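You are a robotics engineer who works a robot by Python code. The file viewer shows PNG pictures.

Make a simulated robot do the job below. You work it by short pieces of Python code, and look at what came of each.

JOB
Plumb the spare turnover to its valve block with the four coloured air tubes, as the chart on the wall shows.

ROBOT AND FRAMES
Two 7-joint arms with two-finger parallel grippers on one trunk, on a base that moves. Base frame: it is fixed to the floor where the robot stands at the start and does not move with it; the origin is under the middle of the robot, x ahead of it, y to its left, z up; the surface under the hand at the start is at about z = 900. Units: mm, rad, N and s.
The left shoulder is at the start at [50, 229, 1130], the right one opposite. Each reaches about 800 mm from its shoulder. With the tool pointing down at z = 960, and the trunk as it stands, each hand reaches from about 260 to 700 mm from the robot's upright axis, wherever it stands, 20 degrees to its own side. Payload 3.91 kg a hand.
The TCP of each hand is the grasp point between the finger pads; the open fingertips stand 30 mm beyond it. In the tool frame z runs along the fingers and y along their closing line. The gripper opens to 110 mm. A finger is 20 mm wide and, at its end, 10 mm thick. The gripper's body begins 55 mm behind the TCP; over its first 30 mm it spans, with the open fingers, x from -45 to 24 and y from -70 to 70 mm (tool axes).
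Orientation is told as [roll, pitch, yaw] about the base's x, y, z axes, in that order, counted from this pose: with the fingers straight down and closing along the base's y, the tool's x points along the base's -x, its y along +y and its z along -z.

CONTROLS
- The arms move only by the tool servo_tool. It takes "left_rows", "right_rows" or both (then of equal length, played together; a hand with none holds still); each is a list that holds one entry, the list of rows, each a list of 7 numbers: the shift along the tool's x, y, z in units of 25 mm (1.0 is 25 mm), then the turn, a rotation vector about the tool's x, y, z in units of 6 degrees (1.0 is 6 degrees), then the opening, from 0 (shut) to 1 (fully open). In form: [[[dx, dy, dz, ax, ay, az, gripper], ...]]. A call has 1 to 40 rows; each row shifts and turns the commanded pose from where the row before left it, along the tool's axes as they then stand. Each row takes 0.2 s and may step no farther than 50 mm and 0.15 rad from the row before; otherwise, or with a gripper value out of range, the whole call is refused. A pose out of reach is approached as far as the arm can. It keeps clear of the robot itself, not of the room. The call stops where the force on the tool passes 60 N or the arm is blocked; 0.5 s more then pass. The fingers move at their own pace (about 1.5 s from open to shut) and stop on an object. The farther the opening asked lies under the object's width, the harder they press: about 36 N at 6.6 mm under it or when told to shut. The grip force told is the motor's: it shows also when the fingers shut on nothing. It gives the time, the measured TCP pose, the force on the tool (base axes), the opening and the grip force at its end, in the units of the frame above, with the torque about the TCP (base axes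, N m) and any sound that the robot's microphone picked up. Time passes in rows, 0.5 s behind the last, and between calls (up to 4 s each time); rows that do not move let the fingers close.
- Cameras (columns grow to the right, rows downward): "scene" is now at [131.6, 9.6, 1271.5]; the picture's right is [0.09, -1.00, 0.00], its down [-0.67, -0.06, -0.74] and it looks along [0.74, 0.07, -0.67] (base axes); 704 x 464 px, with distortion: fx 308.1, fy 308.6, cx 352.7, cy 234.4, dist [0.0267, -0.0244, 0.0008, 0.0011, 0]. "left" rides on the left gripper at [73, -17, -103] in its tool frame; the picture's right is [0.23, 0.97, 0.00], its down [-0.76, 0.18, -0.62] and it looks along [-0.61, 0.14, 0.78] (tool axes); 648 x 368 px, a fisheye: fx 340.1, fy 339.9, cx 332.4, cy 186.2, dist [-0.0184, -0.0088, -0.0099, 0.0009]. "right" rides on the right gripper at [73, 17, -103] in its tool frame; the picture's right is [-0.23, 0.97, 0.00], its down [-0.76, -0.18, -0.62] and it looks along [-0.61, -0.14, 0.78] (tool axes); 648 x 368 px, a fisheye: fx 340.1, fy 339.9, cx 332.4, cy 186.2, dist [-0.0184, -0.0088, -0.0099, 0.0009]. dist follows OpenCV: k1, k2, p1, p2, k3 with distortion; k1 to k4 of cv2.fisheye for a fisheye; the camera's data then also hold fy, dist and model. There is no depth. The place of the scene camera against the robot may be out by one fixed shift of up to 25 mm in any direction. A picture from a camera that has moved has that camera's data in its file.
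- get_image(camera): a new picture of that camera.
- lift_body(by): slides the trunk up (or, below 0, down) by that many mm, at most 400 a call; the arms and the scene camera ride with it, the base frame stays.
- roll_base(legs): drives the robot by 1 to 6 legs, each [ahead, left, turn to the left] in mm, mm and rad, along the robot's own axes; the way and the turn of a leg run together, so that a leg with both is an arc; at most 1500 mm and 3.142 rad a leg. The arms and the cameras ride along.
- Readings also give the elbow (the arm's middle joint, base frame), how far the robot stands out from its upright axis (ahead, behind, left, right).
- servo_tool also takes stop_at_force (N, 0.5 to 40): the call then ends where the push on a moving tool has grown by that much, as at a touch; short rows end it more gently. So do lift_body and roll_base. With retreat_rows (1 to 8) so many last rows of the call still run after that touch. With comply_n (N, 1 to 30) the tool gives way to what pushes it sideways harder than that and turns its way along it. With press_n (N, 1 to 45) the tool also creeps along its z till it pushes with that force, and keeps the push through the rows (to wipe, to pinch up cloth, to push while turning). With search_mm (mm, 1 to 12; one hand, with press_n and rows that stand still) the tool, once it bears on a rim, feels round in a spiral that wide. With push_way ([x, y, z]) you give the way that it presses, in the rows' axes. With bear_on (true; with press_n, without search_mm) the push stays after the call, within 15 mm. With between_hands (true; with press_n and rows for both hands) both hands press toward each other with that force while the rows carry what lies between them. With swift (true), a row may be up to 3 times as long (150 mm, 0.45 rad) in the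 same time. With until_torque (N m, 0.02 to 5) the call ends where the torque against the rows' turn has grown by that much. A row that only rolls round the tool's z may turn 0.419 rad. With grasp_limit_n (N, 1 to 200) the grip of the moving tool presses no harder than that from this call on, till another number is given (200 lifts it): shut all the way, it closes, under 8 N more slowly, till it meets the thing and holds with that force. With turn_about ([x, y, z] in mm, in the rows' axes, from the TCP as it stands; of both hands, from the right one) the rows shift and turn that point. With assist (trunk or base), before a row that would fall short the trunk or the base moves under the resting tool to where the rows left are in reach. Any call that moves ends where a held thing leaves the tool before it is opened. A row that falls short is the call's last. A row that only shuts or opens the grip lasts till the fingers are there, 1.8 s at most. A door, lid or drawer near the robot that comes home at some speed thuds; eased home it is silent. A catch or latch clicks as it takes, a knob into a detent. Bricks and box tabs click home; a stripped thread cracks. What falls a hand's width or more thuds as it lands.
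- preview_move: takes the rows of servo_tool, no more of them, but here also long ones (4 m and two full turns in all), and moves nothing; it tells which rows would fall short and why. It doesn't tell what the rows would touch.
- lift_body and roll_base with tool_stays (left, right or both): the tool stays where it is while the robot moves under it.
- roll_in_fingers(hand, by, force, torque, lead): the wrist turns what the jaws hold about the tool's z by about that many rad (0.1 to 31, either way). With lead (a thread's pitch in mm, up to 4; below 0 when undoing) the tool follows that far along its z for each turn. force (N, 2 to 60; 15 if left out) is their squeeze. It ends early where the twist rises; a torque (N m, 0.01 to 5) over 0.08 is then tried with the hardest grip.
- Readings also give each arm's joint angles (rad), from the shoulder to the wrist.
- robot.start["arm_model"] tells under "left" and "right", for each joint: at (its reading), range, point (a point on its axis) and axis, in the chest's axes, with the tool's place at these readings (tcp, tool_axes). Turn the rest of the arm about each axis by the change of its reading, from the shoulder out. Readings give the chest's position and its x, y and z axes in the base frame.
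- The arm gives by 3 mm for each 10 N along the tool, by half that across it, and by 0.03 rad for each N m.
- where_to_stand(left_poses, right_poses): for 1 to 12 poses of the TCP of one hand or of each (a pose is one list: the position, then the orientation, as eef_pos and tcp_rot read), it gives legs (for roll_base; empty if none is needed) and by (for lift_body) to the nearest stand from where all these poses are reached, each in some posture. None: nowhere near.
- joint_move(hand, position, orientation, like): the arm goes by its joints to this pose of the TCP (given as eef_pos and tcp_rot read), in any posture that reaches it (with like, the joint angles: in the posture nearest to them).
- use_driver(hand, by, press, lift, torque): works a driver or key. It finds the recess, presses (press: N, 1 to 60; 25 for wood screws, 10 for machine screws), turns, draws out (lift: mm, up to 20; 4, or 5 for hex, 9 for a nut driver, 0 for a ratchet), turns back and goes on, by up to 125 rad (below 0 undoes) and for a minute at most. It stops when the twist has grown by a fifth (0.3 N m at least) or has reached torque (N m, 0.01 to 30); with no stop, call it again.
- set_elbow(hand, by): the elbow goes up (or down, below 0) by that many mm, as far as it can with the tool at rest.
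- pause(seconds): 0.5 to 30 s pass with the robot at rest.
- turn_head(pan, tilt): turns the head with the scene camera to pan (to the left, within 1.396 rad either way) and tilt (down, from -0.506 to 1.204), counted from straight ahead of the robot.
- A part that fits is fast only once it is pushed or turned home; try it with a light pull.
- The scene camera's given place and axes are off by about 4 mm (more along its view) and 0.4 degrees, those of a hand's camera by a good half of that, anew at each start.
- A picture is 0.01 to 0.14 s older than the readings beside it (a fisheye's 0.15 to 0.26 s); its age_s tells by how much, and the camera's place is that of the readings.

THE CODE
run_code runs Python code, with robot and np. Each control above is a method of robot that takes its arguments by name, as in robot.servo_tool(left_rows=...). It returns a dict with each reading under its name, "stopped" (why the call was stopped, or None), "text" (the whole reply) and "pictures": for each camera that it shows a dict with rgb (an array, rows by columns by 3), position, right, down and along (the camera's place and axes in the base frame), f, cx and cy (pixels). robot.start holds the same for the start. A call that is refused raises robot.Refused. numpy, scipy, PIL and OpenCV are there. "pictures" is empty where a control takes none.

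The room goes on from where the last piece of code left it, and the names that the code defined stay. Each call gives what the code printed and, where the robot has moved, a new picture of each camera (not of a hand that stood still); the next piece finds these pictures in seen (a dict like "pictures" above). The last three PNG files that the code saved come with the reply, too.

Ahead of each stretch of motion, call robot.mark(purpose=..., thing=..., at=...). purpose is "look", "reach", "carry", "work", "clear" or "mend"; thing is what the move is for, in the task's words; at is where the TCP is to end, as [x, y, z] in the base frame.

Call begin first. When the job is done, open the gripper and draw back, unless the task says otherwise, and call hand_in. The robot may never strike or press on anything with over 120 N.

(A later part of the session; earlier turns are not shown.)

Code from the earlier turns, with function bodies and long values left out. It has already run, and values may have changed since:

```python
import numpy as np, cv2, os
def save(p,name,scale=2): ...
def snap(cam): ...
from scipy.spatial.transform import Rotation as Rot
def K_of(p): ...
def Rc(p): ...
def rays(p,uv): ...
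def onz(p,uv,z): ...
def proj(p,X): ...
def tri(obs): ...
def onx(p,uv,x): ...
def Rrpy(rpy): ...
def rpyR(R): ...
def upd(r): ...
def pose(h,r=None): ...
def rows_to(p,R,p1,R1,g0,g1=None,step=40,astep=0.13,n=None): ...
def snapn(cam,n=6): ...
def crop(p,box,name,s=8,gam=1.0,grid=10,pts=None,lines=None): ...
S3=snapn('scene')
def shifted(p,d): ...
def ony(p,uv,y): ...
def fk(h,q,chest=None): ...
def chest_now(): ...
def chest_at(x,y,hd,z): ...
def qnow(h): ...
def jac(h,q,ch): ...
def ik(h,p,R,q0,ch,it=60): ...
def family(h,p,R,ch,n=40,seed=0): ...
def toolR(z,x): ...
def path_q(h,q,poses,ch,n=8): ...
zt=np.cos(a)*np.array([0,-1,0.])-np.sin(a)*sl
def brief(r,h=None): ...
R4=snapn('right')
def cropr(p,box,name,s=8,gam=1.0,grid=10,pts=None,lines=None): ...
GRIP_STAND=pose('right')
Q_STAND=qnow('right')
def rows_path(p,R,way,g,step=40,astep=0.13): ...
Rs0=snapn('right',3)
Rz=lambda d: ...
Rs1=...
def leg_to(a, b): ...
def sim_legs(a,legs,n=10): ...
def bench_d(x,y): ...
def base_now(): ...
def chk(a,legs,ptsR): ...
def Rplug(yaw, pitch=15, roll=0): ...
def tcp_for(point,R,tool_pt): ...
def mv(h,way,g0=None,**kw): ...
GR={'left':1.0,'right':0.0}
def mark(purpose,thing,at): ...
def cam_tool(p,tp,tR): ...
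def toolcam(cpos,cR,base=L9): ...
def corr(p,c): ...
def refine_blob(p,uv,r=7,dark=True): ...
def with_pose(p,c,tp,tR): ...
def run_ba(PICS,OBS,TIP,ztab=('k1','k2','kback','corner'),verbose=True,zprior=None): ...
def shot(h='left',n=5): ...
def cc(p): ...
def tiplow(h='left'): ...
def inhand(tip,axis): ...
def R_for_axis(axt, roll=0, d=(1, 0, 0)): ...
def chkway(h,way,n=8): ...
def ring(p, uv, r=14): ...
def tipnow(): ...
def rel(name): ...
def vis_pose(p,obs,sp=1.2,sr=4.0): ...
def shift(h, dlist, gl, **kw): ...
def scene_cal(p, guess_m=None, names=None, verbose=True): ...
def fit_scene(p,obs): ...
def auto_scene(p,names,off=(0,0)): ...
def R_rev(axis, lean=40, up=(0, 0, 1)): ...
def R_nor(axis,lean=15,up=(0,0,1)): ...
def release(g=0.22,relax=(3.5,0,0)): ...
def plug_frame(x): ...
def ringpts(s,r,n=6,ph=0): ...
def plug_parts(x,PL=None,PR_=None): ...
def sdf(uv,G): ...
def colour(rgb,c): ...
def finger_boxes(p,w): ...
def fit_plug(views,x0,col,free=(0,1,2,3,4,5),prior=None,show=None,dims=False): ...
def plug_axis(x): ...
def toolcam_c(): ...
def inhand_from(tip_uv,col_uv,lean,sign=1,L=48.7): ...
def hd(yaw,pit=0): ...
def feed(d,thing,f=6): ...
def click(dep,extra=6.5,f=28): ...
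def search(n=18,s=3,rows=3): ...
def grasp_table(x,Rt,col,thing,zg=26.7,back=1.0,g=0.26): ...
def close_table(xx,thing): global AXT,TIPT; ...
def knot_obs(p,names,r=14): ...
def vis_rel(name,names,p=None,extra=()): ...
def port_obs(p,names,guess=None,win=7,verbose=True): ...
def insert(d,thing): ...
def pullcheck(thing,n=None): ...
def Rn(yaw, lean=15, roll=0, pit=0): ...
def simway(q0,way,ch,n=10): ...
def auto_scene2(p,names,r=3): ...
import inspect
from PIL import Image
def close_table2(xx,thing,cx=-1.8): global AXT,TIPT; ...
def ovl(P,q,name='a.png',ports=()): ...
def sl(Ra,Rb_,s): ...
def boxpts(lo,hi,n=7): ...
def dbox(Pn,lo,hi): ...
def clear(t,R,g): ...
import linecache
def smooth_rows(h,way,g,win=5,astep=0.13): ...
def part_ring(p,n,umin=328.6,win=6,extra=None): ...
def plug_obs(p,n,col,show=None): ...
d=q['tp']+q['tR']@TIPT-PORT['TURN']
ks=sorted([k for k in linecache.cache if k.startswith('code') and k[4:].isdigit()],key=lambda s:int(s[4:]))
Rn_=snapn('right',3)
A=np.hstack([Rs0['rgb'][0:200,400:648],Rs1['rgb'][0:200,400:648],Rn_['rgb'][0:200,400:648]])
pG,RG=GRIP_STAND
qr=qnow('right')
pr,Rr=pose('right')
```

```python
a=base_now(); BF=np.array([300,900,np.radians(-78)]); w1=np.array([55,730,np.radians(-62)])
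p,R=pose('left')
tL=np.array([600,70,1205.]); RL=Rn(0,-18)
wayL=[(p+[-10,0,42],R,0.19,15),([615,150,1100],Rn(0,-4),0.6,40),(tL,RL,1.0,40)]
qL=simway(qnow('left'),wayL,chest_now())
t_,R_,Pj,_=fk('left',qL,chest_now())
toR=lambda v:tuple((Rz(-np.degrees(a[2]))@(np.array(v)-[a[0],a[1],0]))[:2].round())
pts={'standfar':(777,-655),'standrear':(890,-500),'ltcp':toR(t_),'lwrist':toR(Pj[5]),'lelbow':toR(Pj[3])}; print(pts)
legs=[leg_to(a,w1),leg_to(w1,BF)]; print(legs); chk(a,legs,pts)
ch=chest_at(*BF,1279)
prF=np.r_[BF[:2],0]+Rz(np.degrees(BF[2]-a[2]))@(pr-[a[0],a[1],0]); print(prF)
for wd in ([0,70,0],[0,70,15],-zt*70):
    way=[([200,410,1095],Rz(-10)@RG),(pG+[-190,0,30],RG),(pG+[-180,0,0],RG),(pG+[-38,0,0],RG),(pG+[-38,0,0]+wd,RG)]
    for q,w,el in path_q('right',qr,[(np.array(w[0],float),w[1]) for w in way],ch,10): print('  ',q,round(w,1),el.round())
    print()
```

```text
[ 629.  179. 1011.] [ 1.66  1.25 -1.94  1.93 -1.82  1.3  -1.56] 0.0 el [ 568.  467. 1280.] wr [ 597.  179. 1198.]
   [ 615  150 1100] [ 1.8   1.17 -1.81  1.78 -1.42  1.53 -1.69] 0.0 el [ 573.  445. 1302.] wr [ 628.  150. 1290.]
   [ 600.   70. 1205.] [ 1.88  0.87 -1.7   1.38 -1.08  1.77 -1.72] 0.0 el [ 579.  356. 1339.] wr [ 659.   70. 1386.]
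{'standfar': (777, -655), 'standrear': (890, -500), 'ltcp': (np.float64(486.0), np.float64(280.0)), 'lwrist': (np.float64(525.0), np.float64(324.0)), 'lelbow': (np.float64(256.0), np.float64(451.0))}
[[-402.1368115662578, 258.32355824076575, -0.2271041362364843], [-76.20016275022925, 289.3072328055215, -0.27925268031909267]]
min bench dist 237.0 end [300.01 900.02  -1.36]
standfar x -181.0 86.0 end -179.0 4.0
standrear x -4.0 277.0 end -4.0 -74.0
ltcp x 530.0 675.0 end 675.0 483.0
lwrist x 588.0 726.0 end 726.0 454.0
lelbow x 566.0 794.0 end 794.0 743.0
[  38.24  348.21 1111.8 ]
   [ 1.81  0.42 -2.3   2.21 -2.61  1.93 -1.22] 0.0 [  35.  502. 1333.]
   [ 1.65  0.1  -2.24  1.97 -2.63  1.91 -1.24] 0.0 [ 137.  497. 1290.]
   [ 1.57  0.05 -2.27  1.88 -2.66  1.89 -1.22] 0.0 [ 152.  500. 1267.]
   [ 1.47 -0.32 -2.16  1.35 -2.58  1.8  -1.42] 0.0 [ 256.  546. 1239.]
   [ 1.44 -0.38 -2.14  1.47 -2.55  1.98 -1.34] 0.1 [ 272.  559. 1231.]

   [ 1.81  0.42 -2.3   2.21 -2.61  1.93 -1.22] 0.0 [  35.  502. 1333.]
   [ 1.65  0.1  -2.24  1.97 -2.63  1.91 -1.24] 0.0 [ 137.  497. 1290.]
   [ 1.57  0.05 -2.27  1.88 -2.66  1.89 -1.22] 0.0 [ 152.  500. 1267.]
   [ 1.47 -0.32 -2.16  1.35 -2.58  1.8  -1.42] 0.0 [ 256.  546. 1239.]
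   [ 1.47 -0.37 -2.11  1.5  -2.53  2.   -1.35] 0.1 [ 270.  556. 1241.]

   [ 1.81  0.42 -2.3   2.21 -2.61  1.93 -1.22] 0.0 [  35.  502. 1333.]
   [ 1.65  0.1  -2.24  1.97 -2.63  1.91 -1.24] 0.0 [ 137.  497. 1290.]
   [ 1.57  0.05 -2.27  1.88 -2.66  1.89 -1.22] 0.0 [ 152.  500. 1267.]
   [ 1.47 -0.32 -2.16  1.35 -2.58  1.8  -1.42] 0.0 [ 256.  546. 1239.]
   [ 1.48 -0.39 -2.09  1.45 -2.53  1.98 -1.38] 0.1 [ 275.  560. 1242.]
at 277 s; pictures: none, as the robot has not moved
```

```python
tL=np.array([628,8,1215.]); RL=Rn(0,-18)
p,R=pose('left')
mark('clear','blue tube at TURN',tL)
rows=release(0.19,(3.8,0,0))
r=upd(robot.servo_tool(left_rows=[rows])); GR['left']=0.19; brief(r,'left')
p,R=pose('left')
r=mv('left',[(p+[-10,0,42],R,0.19,15),([622,140,1105],Rn(0,-4),0.6,40),(tL,RL,1.0,45)])
t_,R_,Pj,_=fk('left',qnow('left'),chest_now())
a=base_now(); pts={'standfar':(777,-655),'standrear':(890,-500),'ltcp':toR(t_),'lwrist':toR(Pj[5]),'lelbow':toR(Pj[3])}; print(pts)
legs=[leg_to(a,w1),leg_to(w1,BF)]; chk(a,legs,pts)
S25=snapn('scene',6); crop(S25,(210,150,440,300),'b.png',6,0.7)
L25=shot(); Image.fromarray(L25['rgb']).resize((1296,736),Image.LANCZOS).save('l.png')
```

```text
left pos [635.3, 181.5, 968.0] rot [0.001, -0.15, 0.003] F [-0.8, 0.4, -0.4] T [0.0, 0.0, -0.02] w 20.5 gf 0.2
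   q [1.578, 1.213, -1.972, 1.848, -1.843, 1.187, -1.569] elbow [571.8, 459.2, 1269.4]
t 277.7 stopped None | left joints allow a turn about the tool's z of: [1.396, -4.538] | robot x, y, heading: [69.7, 253.3, -0.857] | stands out: [516.0, 295.0, 579.0, 523.0] | chest position: [69.5, 252.2, 1277.0]
left pos [628.4, 3.7, 1215.2] rot [0.005, 0.309, -0.004] F [0.7, -0.1, 1.2] T [0.0, 0.04, -0.02] w 109.5 gf 0.1
   q [1.848, 0.595, -1.707, 0.953, -1.098, 1.827, -1.876] elbow [563.8, 275.4, 1348.2]
t 280.3 stopped None | left joints allow a turn about the tool's z of: [1.047, -5.061] | robot x, y, heading: [69.8, 253.4, -0.855] | stands out: [643.0, 295.0, 448.0, 523.0] | chest position: [69.7, 252.7, 1277.2]
{'standfar': (777, -655), 'standrear': (890, -500), 'ltcp': (np.float64(554.0), np.float64(259.0)), 'lwrist': (np.float64(593.0), np.float64(302.0)), 'lelbow': (np.float64(309.0), np.float64(386.0))}
min bench dist 237.0 end [300.01 900.02  -1.36]
standfar x -181.0 85.0 end -179.0 4.0
standrear x -4.0 277.0 end -4.0 -74.0
ltcp x 544.0 669.0 end 669.0 412.0
lwrist x 600.0 719.0 end 719.0 383.0
lelbow x 539.0 742.0 end 742.0 678.0
at 280 s; pictures: scene, left, b.png, l.png
```

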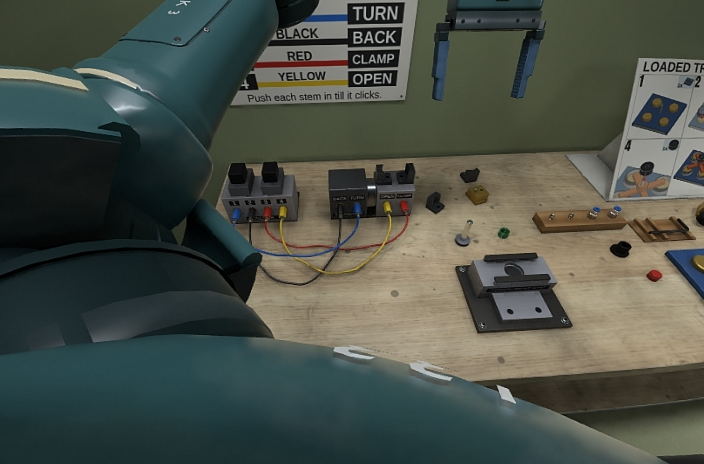

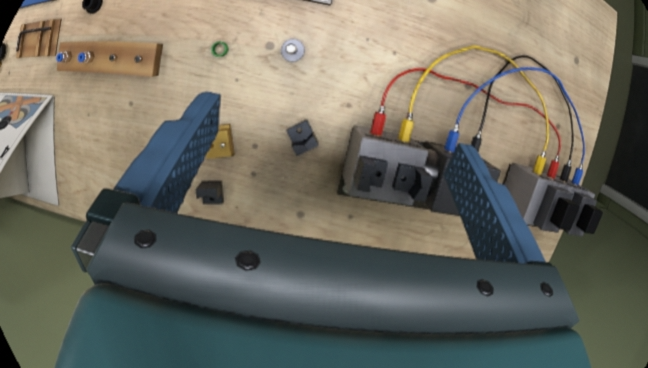

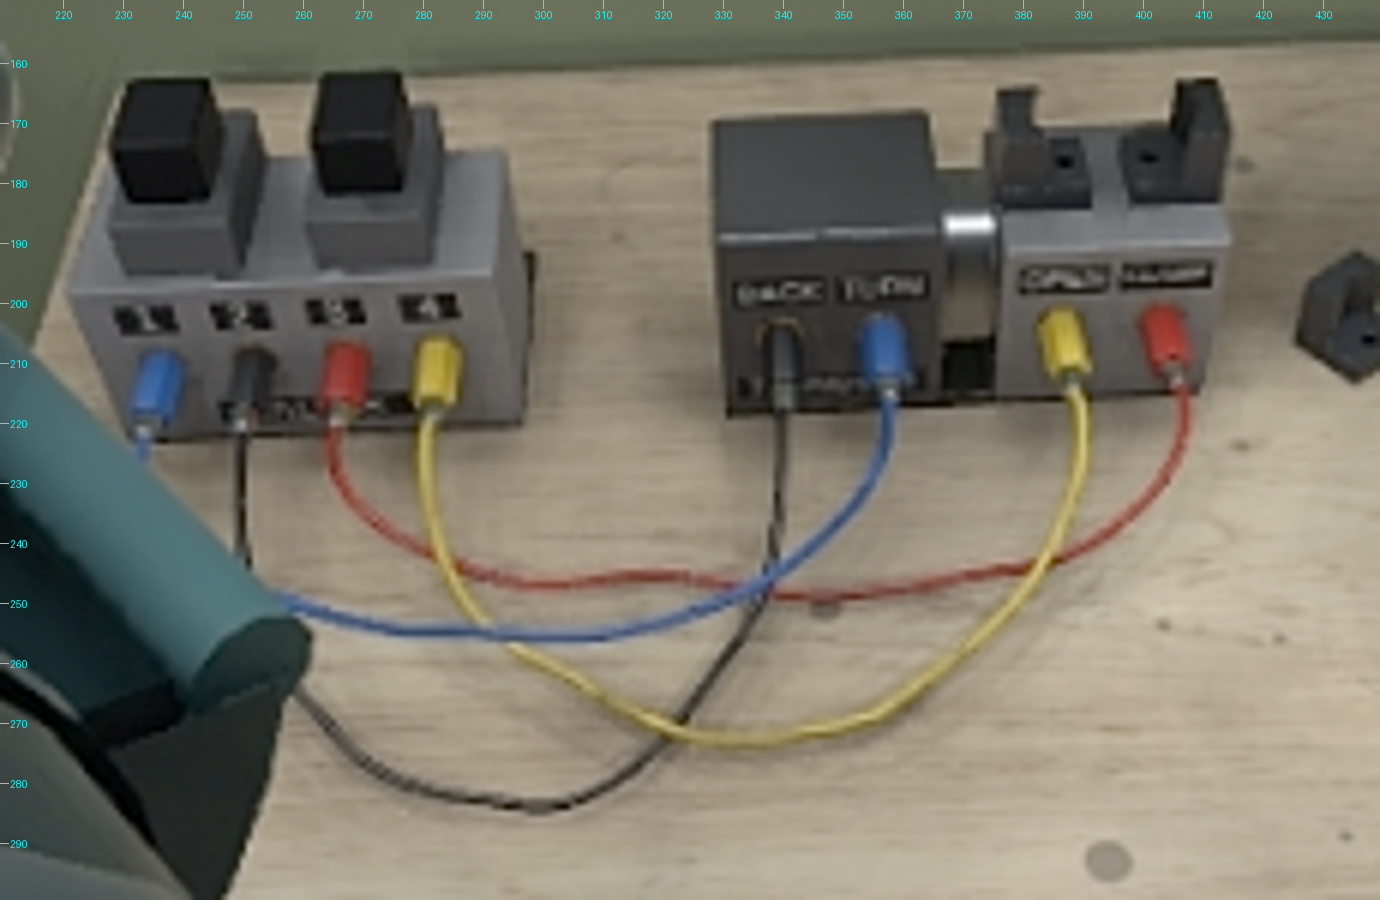

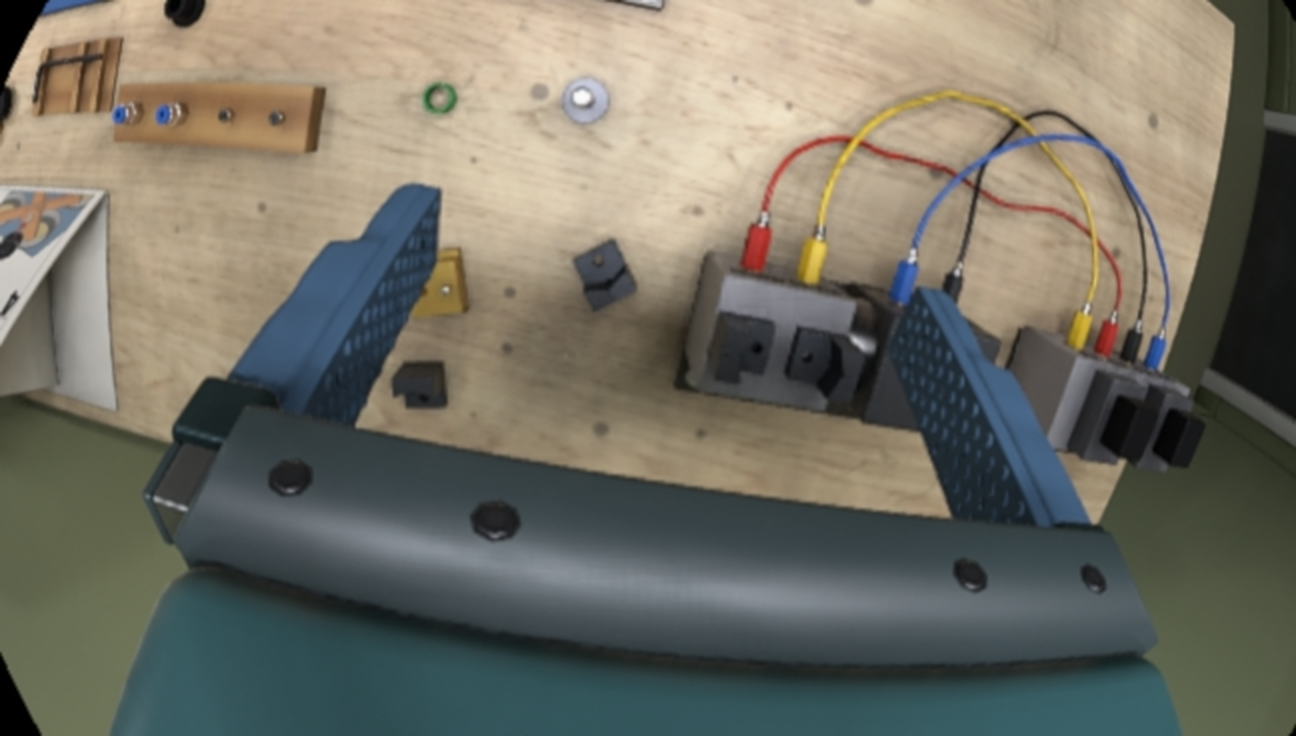

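```python
mark('carry','stand-up sheet back to its place',[38,348,1112])
r=upd(robot.roll_base(legs=legs)); brief(r)
r=upd(robot.turn_head(pan=0.1,tilt=0.85))
S26=snapn('scene',4); save(S26,'a.png',2.0)
L26=shot(); Image.fromarray(L26['rgb']).resize((1296,736),Image.LANCZOS).save('l.png')
```

```text
left pos [661.0, 409.6, 1215.2] rot [0.002, 0.308, -0.522] F [0.1, 0.6, -0.3] T [0.03, -0.01, -0.01] w 109.5 gf 0.0
   q [1.848, 0.597, -1.707, 0.956, -1.098, 1.824, -1.874] elbow [737.6, 678.1, 1346.3]
right pos [29.8, 354.6, 1112.6] rot [-1.028, -0.949, -1.082] F [0.0, 0.3, -3.0] T [0.47, -0.17, 0.04] w 2.8 gf 36.5
   q [2.005, 0.831, -2.503, 2.136, -2.693, 1.71, -1.358] elbow [-92.7, 566.6, 1352.0]
t 286.0 stopped None | robot x, y, heading: [295.6, 902.5, -1.371] | stands out: [644.0, 295.0, 447.0, 524.0] | chest position: [297.5, 903.3, 1277.6]
at 287 s; pictures: scene, right, left, a.png, l.png
```

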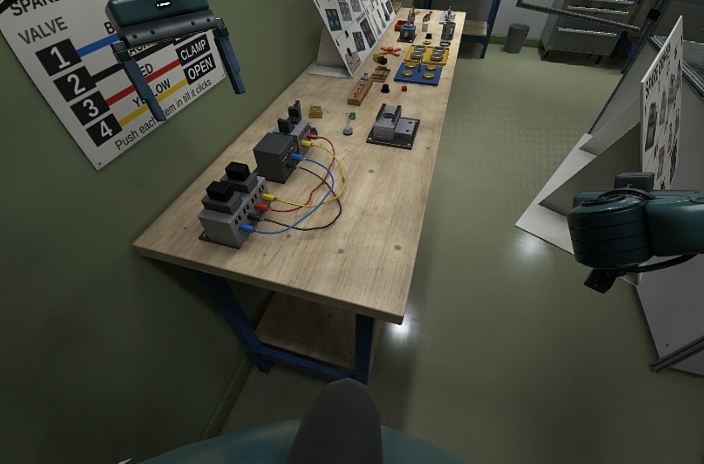

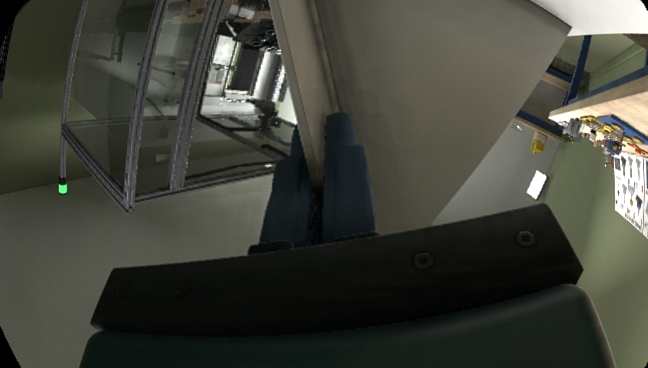

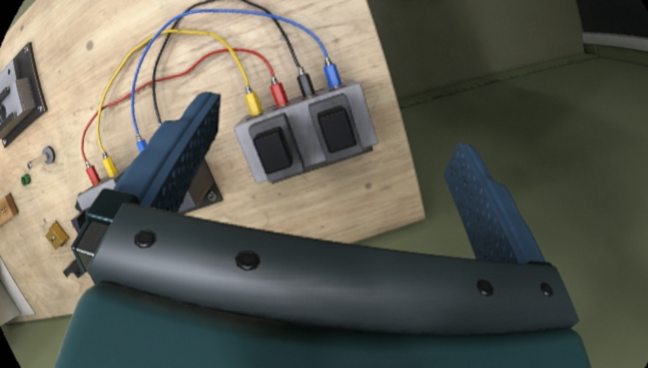

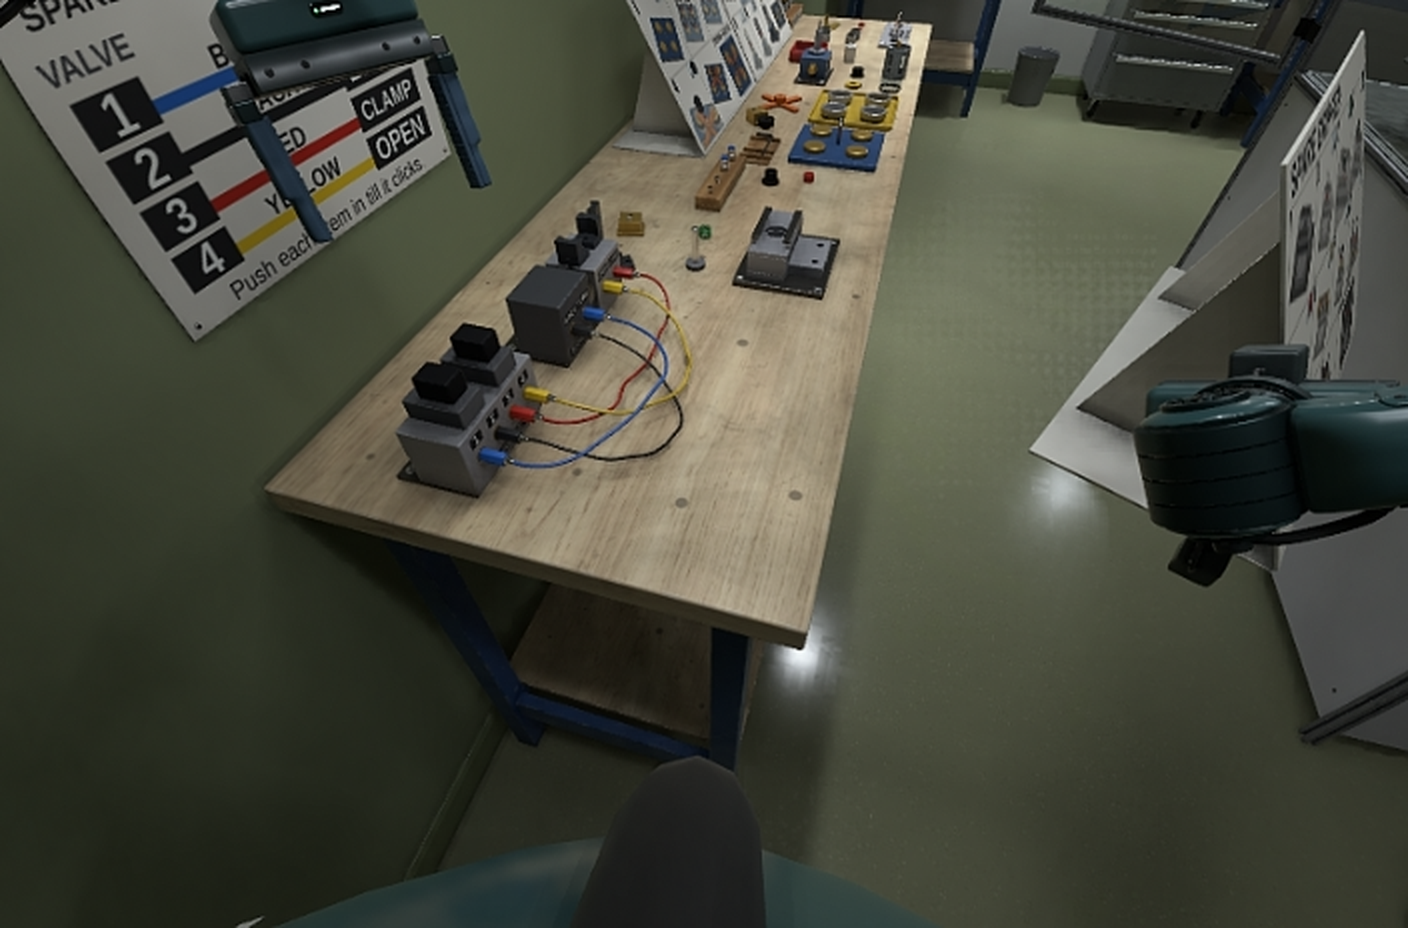

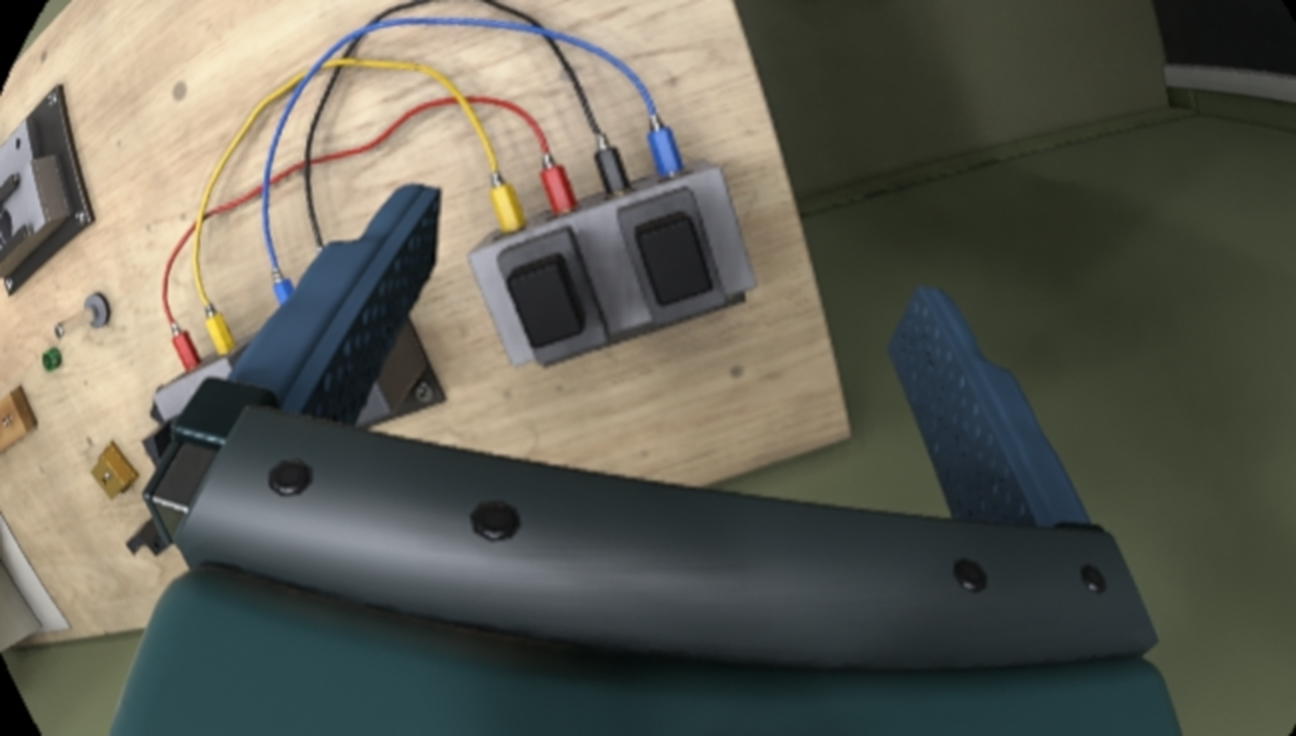

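```python
pG,RG=GRIP_STAND
RS=Rot.from_rotvec([0.012,0.004,0]).as_matrix()@RG
GR['right']=0.0
tS=pG+[-186,0,12]
mark('carry','stand-up sheet back to its place',tS)
r=mv('right',[([190,405,1085],Rz(-10)@RS,0,30),(pG+[-215,0,34],Rz(-1)@RS,0,25),(tS,RS,0,14)])
S27=snapn('scene',4); save(S27,'a.png',2.0)
R27=snapn('right',3); Image.fromarray(R27['rgb']).rotate(180).resize((1296,736),Image.LANCZOS).save('c.png')
L27=shot(); Image.fromarray(L27['rgb']).resize((1296,736),Image.LANCZOS).save('l.png')
p,R=pose('right'); print(p-pG, Rot.from_matrix(R@RG.T).as_rotvec()*1000)
```

```text
right pos [323.6, 429.4, 1032.4] rot [-1.013, -0.934, -0.641] F [1.1, 0.2, -2.3] T [0.5, 0.01, 0.0] w 2.8 gf 36.6
   q [1.688, 0.007, -2.316, 1.918, -2.555, 1.831, -1.168] elbow [154.1, 506.0, 1299.6]
t 291.2 stopped None | right joints allow a turn about the tool's z of: [4.363, -2.094] | robot x, y, heading: [295.8, 902.6, -1.371] | stands out: [643.0, 295.0, 447.0, 295.0] | chest position: [300.0, 901.4, 1274.3]
[-185.8    0.7   10.2] [14.36  5.55  2.31]
at 291 s; pictures: scene, right, a.png, c.png, l.png
```

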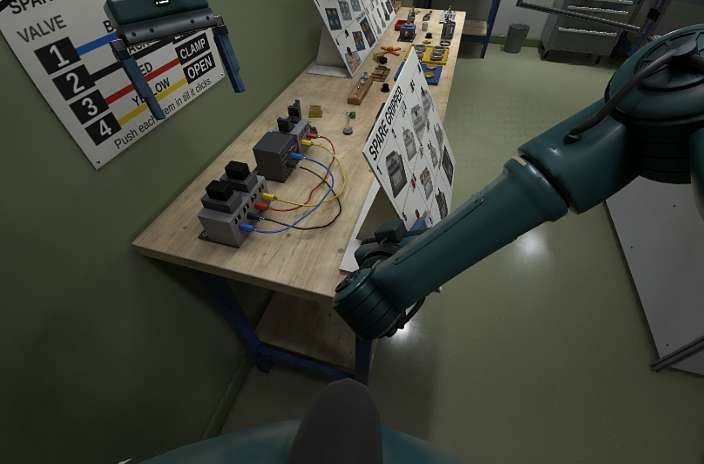

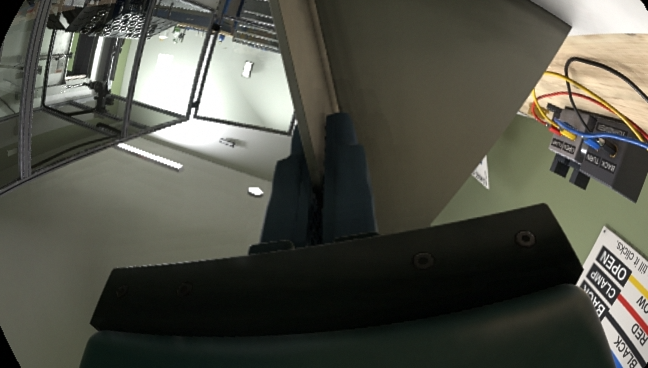

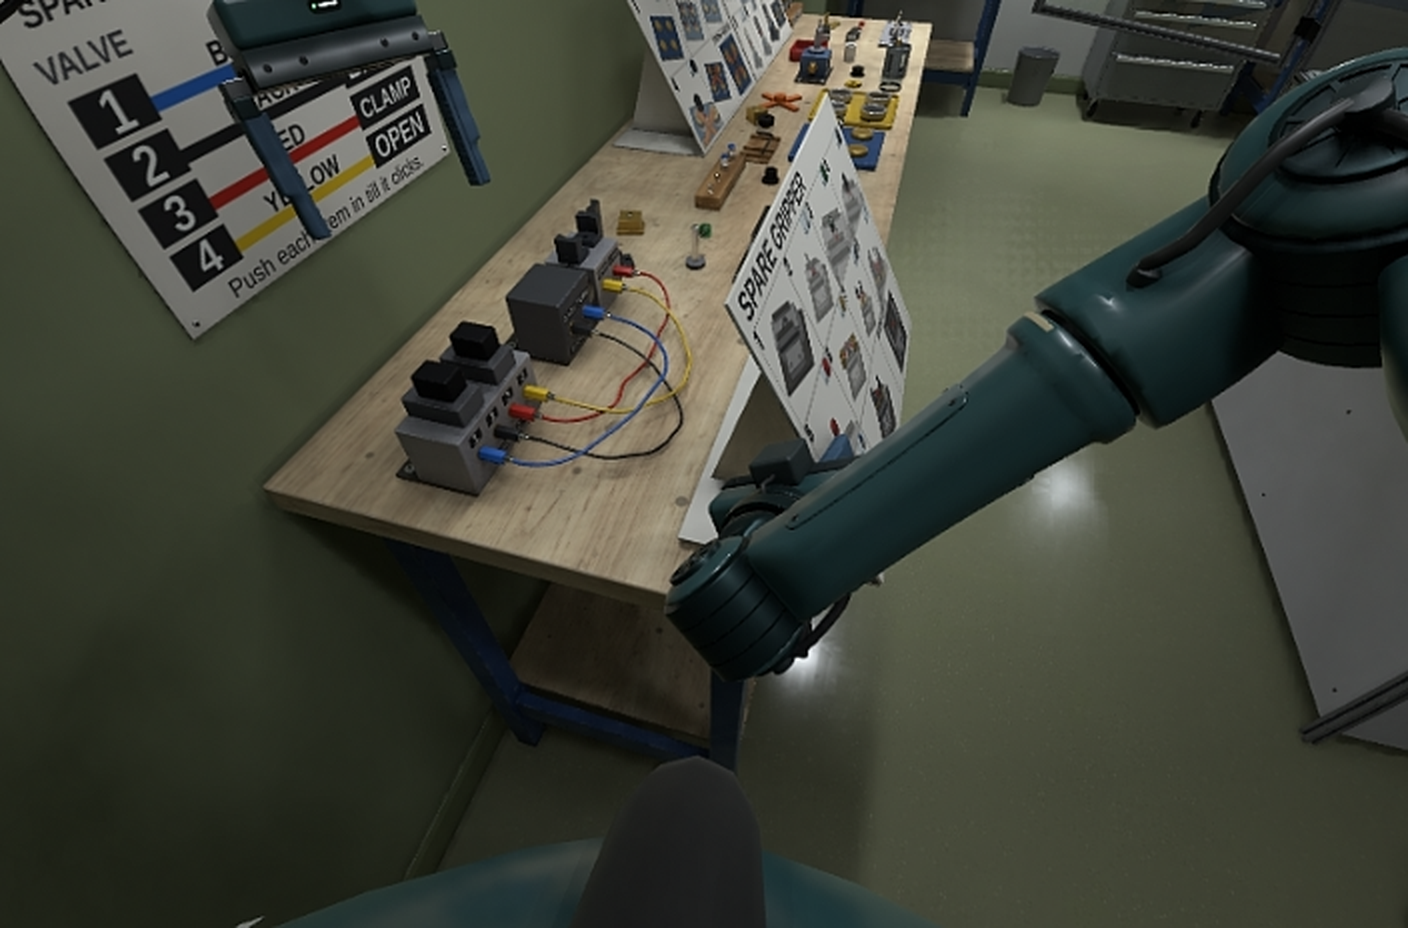

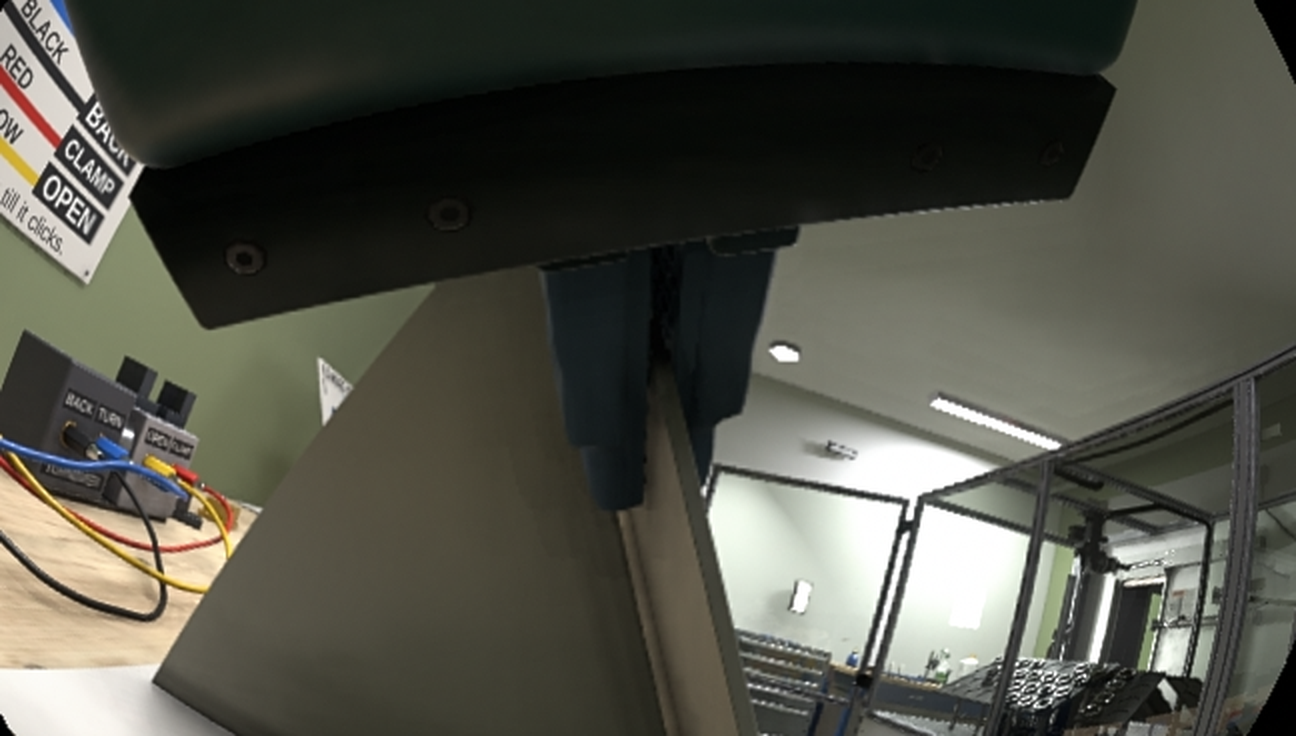

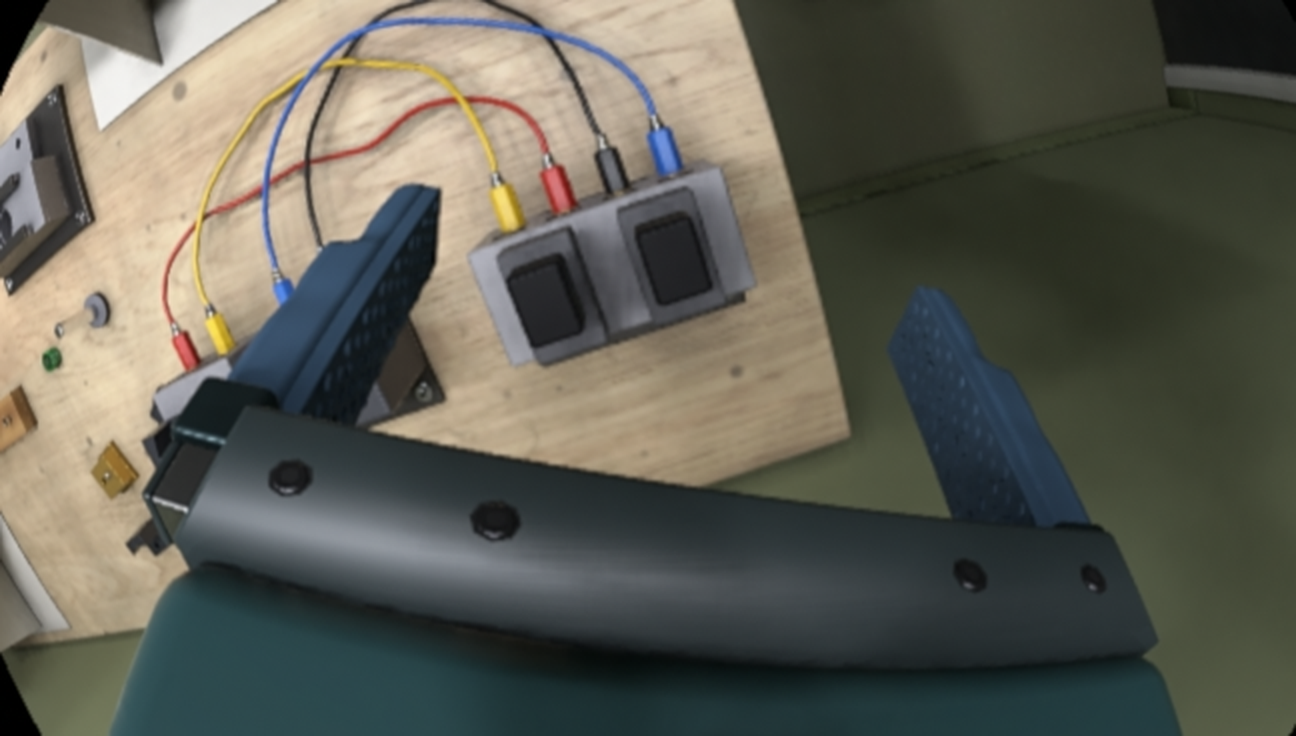

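```python
mark('carry','stand-up sheet back to its place',pG+[-180,0,0])
r=shift('right',[[2,0,-3],[1.5,0,-2.5],[1,0,-1.5],[0.5,0,-1],[0,0,-1],[0,0,-1],[0,0,-1],[0,0,-1],[0,0,-1],[0,0,0],[0,0,0]],[0]*11,stop_at_force=3)
p,R=pose('right'); print(p-pG, Rot.from_matrix(R@RG.T).as_rotvec()*1000)
```

```text
right pos [327.4, 429.3, 1023.6] rot [-1.037, -0.951, -0.624] F [-0.3, -1.4, 1.1] T [0.22, 0.01, -0.02] w 2.8 gf 35.9
   q [1.656, -0.021, -2.335, 1.878, -2.573, 1.84, -1.147] elbow [164.0, 509.0, 1286.8]
t 293.6 stopped stopped in row 10 (right hand): the force on the tool changed by as much as was asked; the commanded pose now lies on the row's line, as far along as the tool got | right joints allow a turn about the tool's z of: [4.363, -2.094] | robot x, y, heading: [295.8, 902.6, -1.371] | stands out: [643.0, 295.0, 447.0, 295.0] | chest position: [300.0, 901.7, 1274.3] | stopped in row 10 (right hand): the force on the tool changed by as much as was asked; the commanded pose now lies on the row's line, as far along as the tool got
[-182.     0.6    1.4] [-7.06  0.19 -0.13]
at 294 s; pictures: scene, right
```

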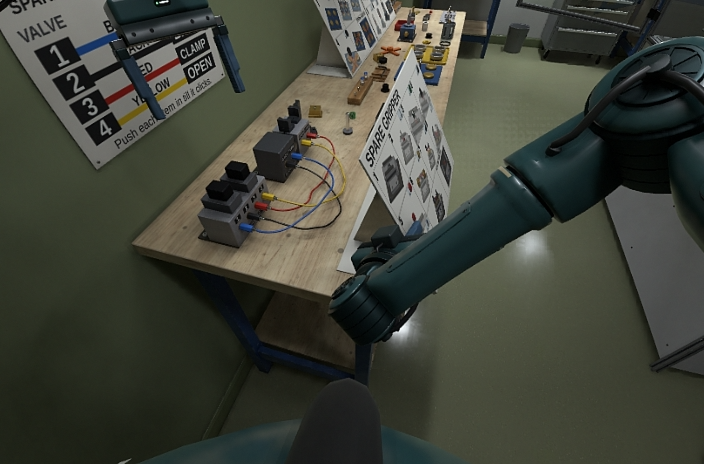

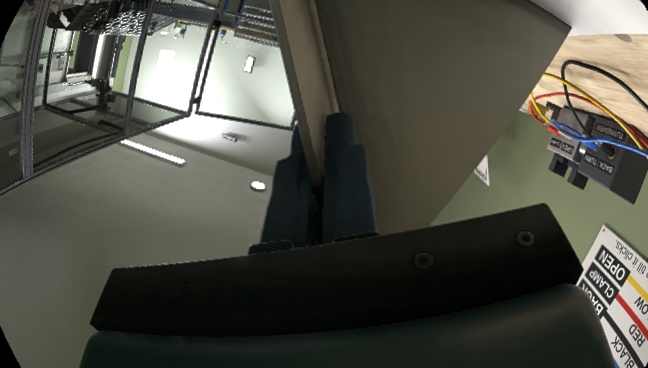

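```python
def slide_rows(dx,n,rv=(0,0,0),dz=0,dy=0):
    p,R=pose('right'); R1=Rot.from_rotvec(rv).as_matrix()@R
    p1=p+[dx/n*2,dy,dz]
    return rows_to(p,R,p1,R1,0,0,n=2)+rows_to(p1,R1,p+[dx,dy,dz],R1,0,0,n=n-2)
mark('carry','stand-up sheet back to its place',pG+[-38,0,0])
rows=slide_rows(72,14,(0.008,0,0),0.6)
r=upd(robot.servo_tool(right_rows=[rows],stop_at_force=6)); brief(r,'right')
p,R=pose('right'); print(p-pG, Rot.from_matrix(R@RG.T).as_rotvec()*1000)
S28=snapn('scene',4); crop(S28,(190,100,420,300),'a.png',5,0.8,grid=20)
L28=shot(); crop(L28,(0,0,400,230),'l.png',3.4,0.9,grid=0)
```

```text
right pos [399.6, 431.7, 1023.1] rot [-1.036, -0.95, -0.626] F [-0.6, 0.3, -0.1] T [-0.24, -0.02, -0.36] w 2.8 gf 36.1
   q [1.609, -0.195, -2.265, 1.637, -2.499, 1.808, -1.243] elbow [216.5, 526.4, 1272.1]
t 297.6 stopped None | right joints allow a turn about the tool's z of: [4.538, -1.92] | robot x, y, heading: [295.8, 902.6, -1.371] | stands out: [643.0, 295.0, 447.0, 295.0] | chest position: [299.9, 901.8, 1274.3]
[-109.8    3.     0.9] [-6.01  0.66 -1.31]
at 298 s; pictures: scene, right, a.png, l.png
```

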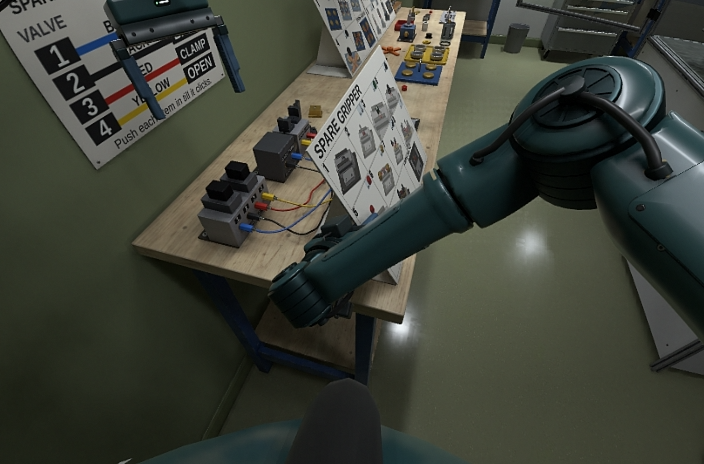

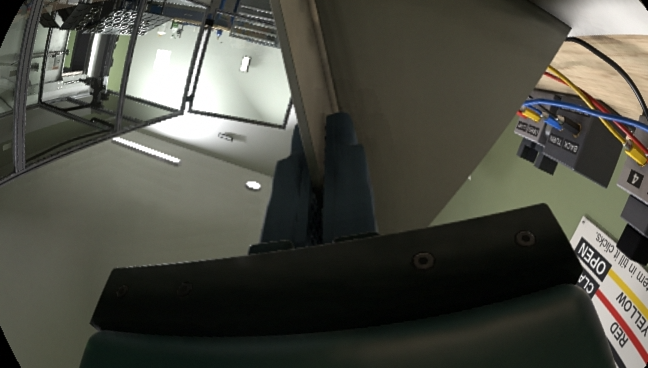

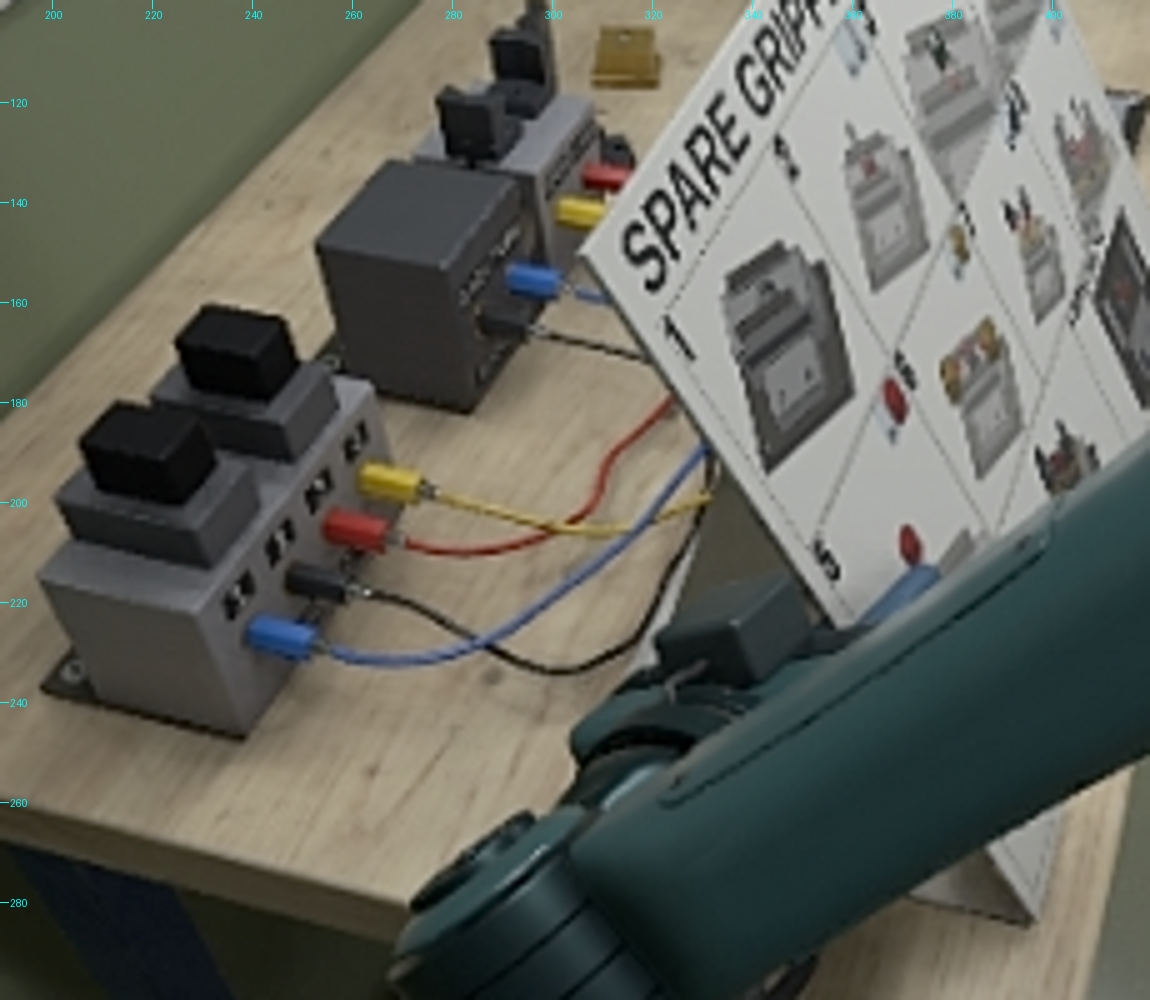

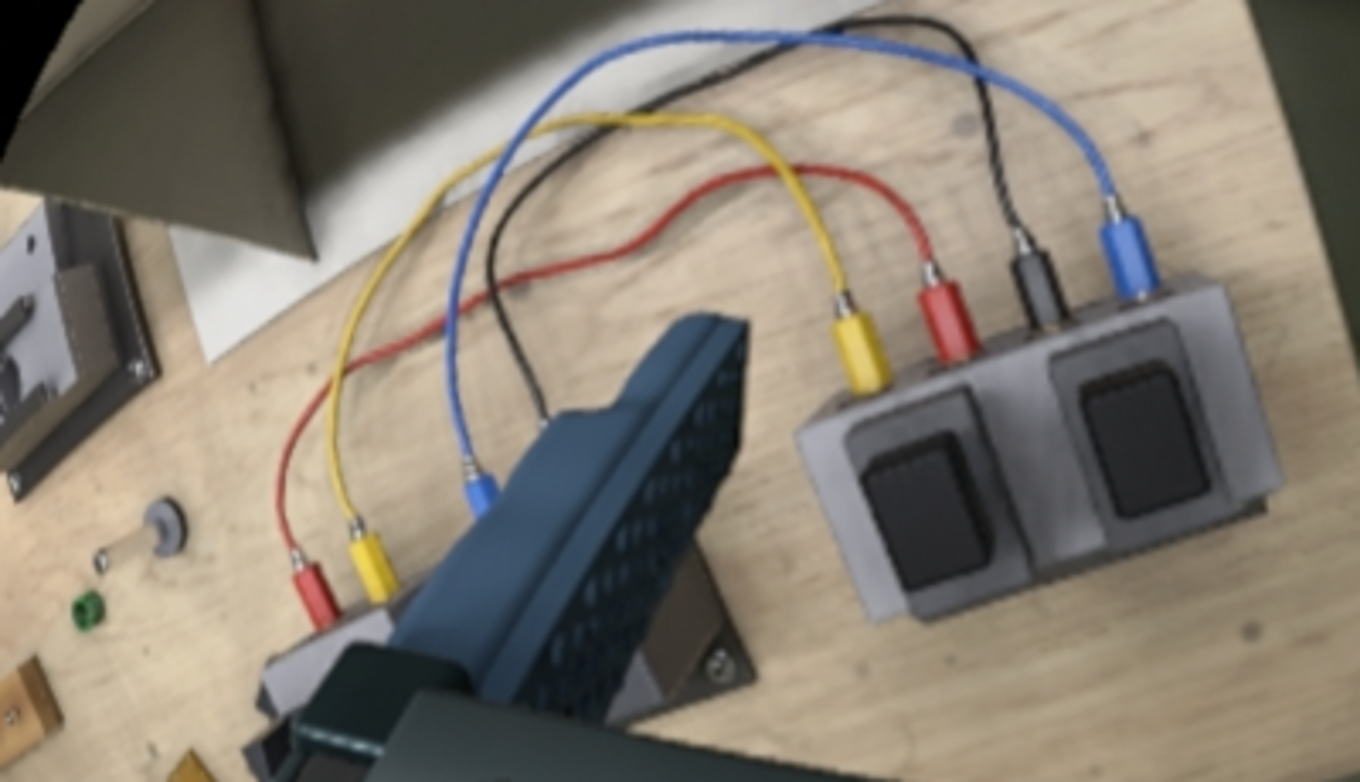

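```python
rows=slide_rows(38,8,(-0.003,0,0),0)
r=upd(robot.servo_tool(right_rows=[rows],stop_at_force=6)); brief(r,'right')
p,R=pose('right'); print(p-pG, Rot.from_matrix(R@RG.T).as_rotvec()*1000)
S28=snapn('scene',4); crop(S28,(190,100,420,300),'a.png',5,0.8,grid=20)
L28=shot(); crop(L28,(0,0,400,230),'l.png',3.4,0.9,grid=0)
```

```text
right pos [417.3, 430.0, 1022.5] rot [-1.037, -0.949, -0.613] F [-0.3, -0.4, -0.9] T [-0.31, -0.05, -0.08] w 2.8 gf 36.1
   q [1.6, -0.236, -2.258, 1.578, -2.491, 1.789, -1.267] elbow [229.9, 533.7, 1273.1]
t 299.2 stopped stopped in row 5 (right hand): the force on the tool changed by as much as was asked; the commanded pose now lies on the row's line, as far along as the tool got | right joints allow a turn about the tool's z of: [4.538, -1.92] | robot x, y, heading: [295.8, 902.6, -1.371] | stands out: [643.0, 295.0, 447.0, 295.0] | chest position: [300.0, 901.8, 1274.2] | stopped in row 5 (right hand): the force on the tool changed by as much as was asked; the commanded pose now lies on the row's line, as far along as the tool got
[-92.1   1.3   0.3] [-5.91  1.78 10.88]
at 299 s; pictures: scene, right, a.png, l.png
```

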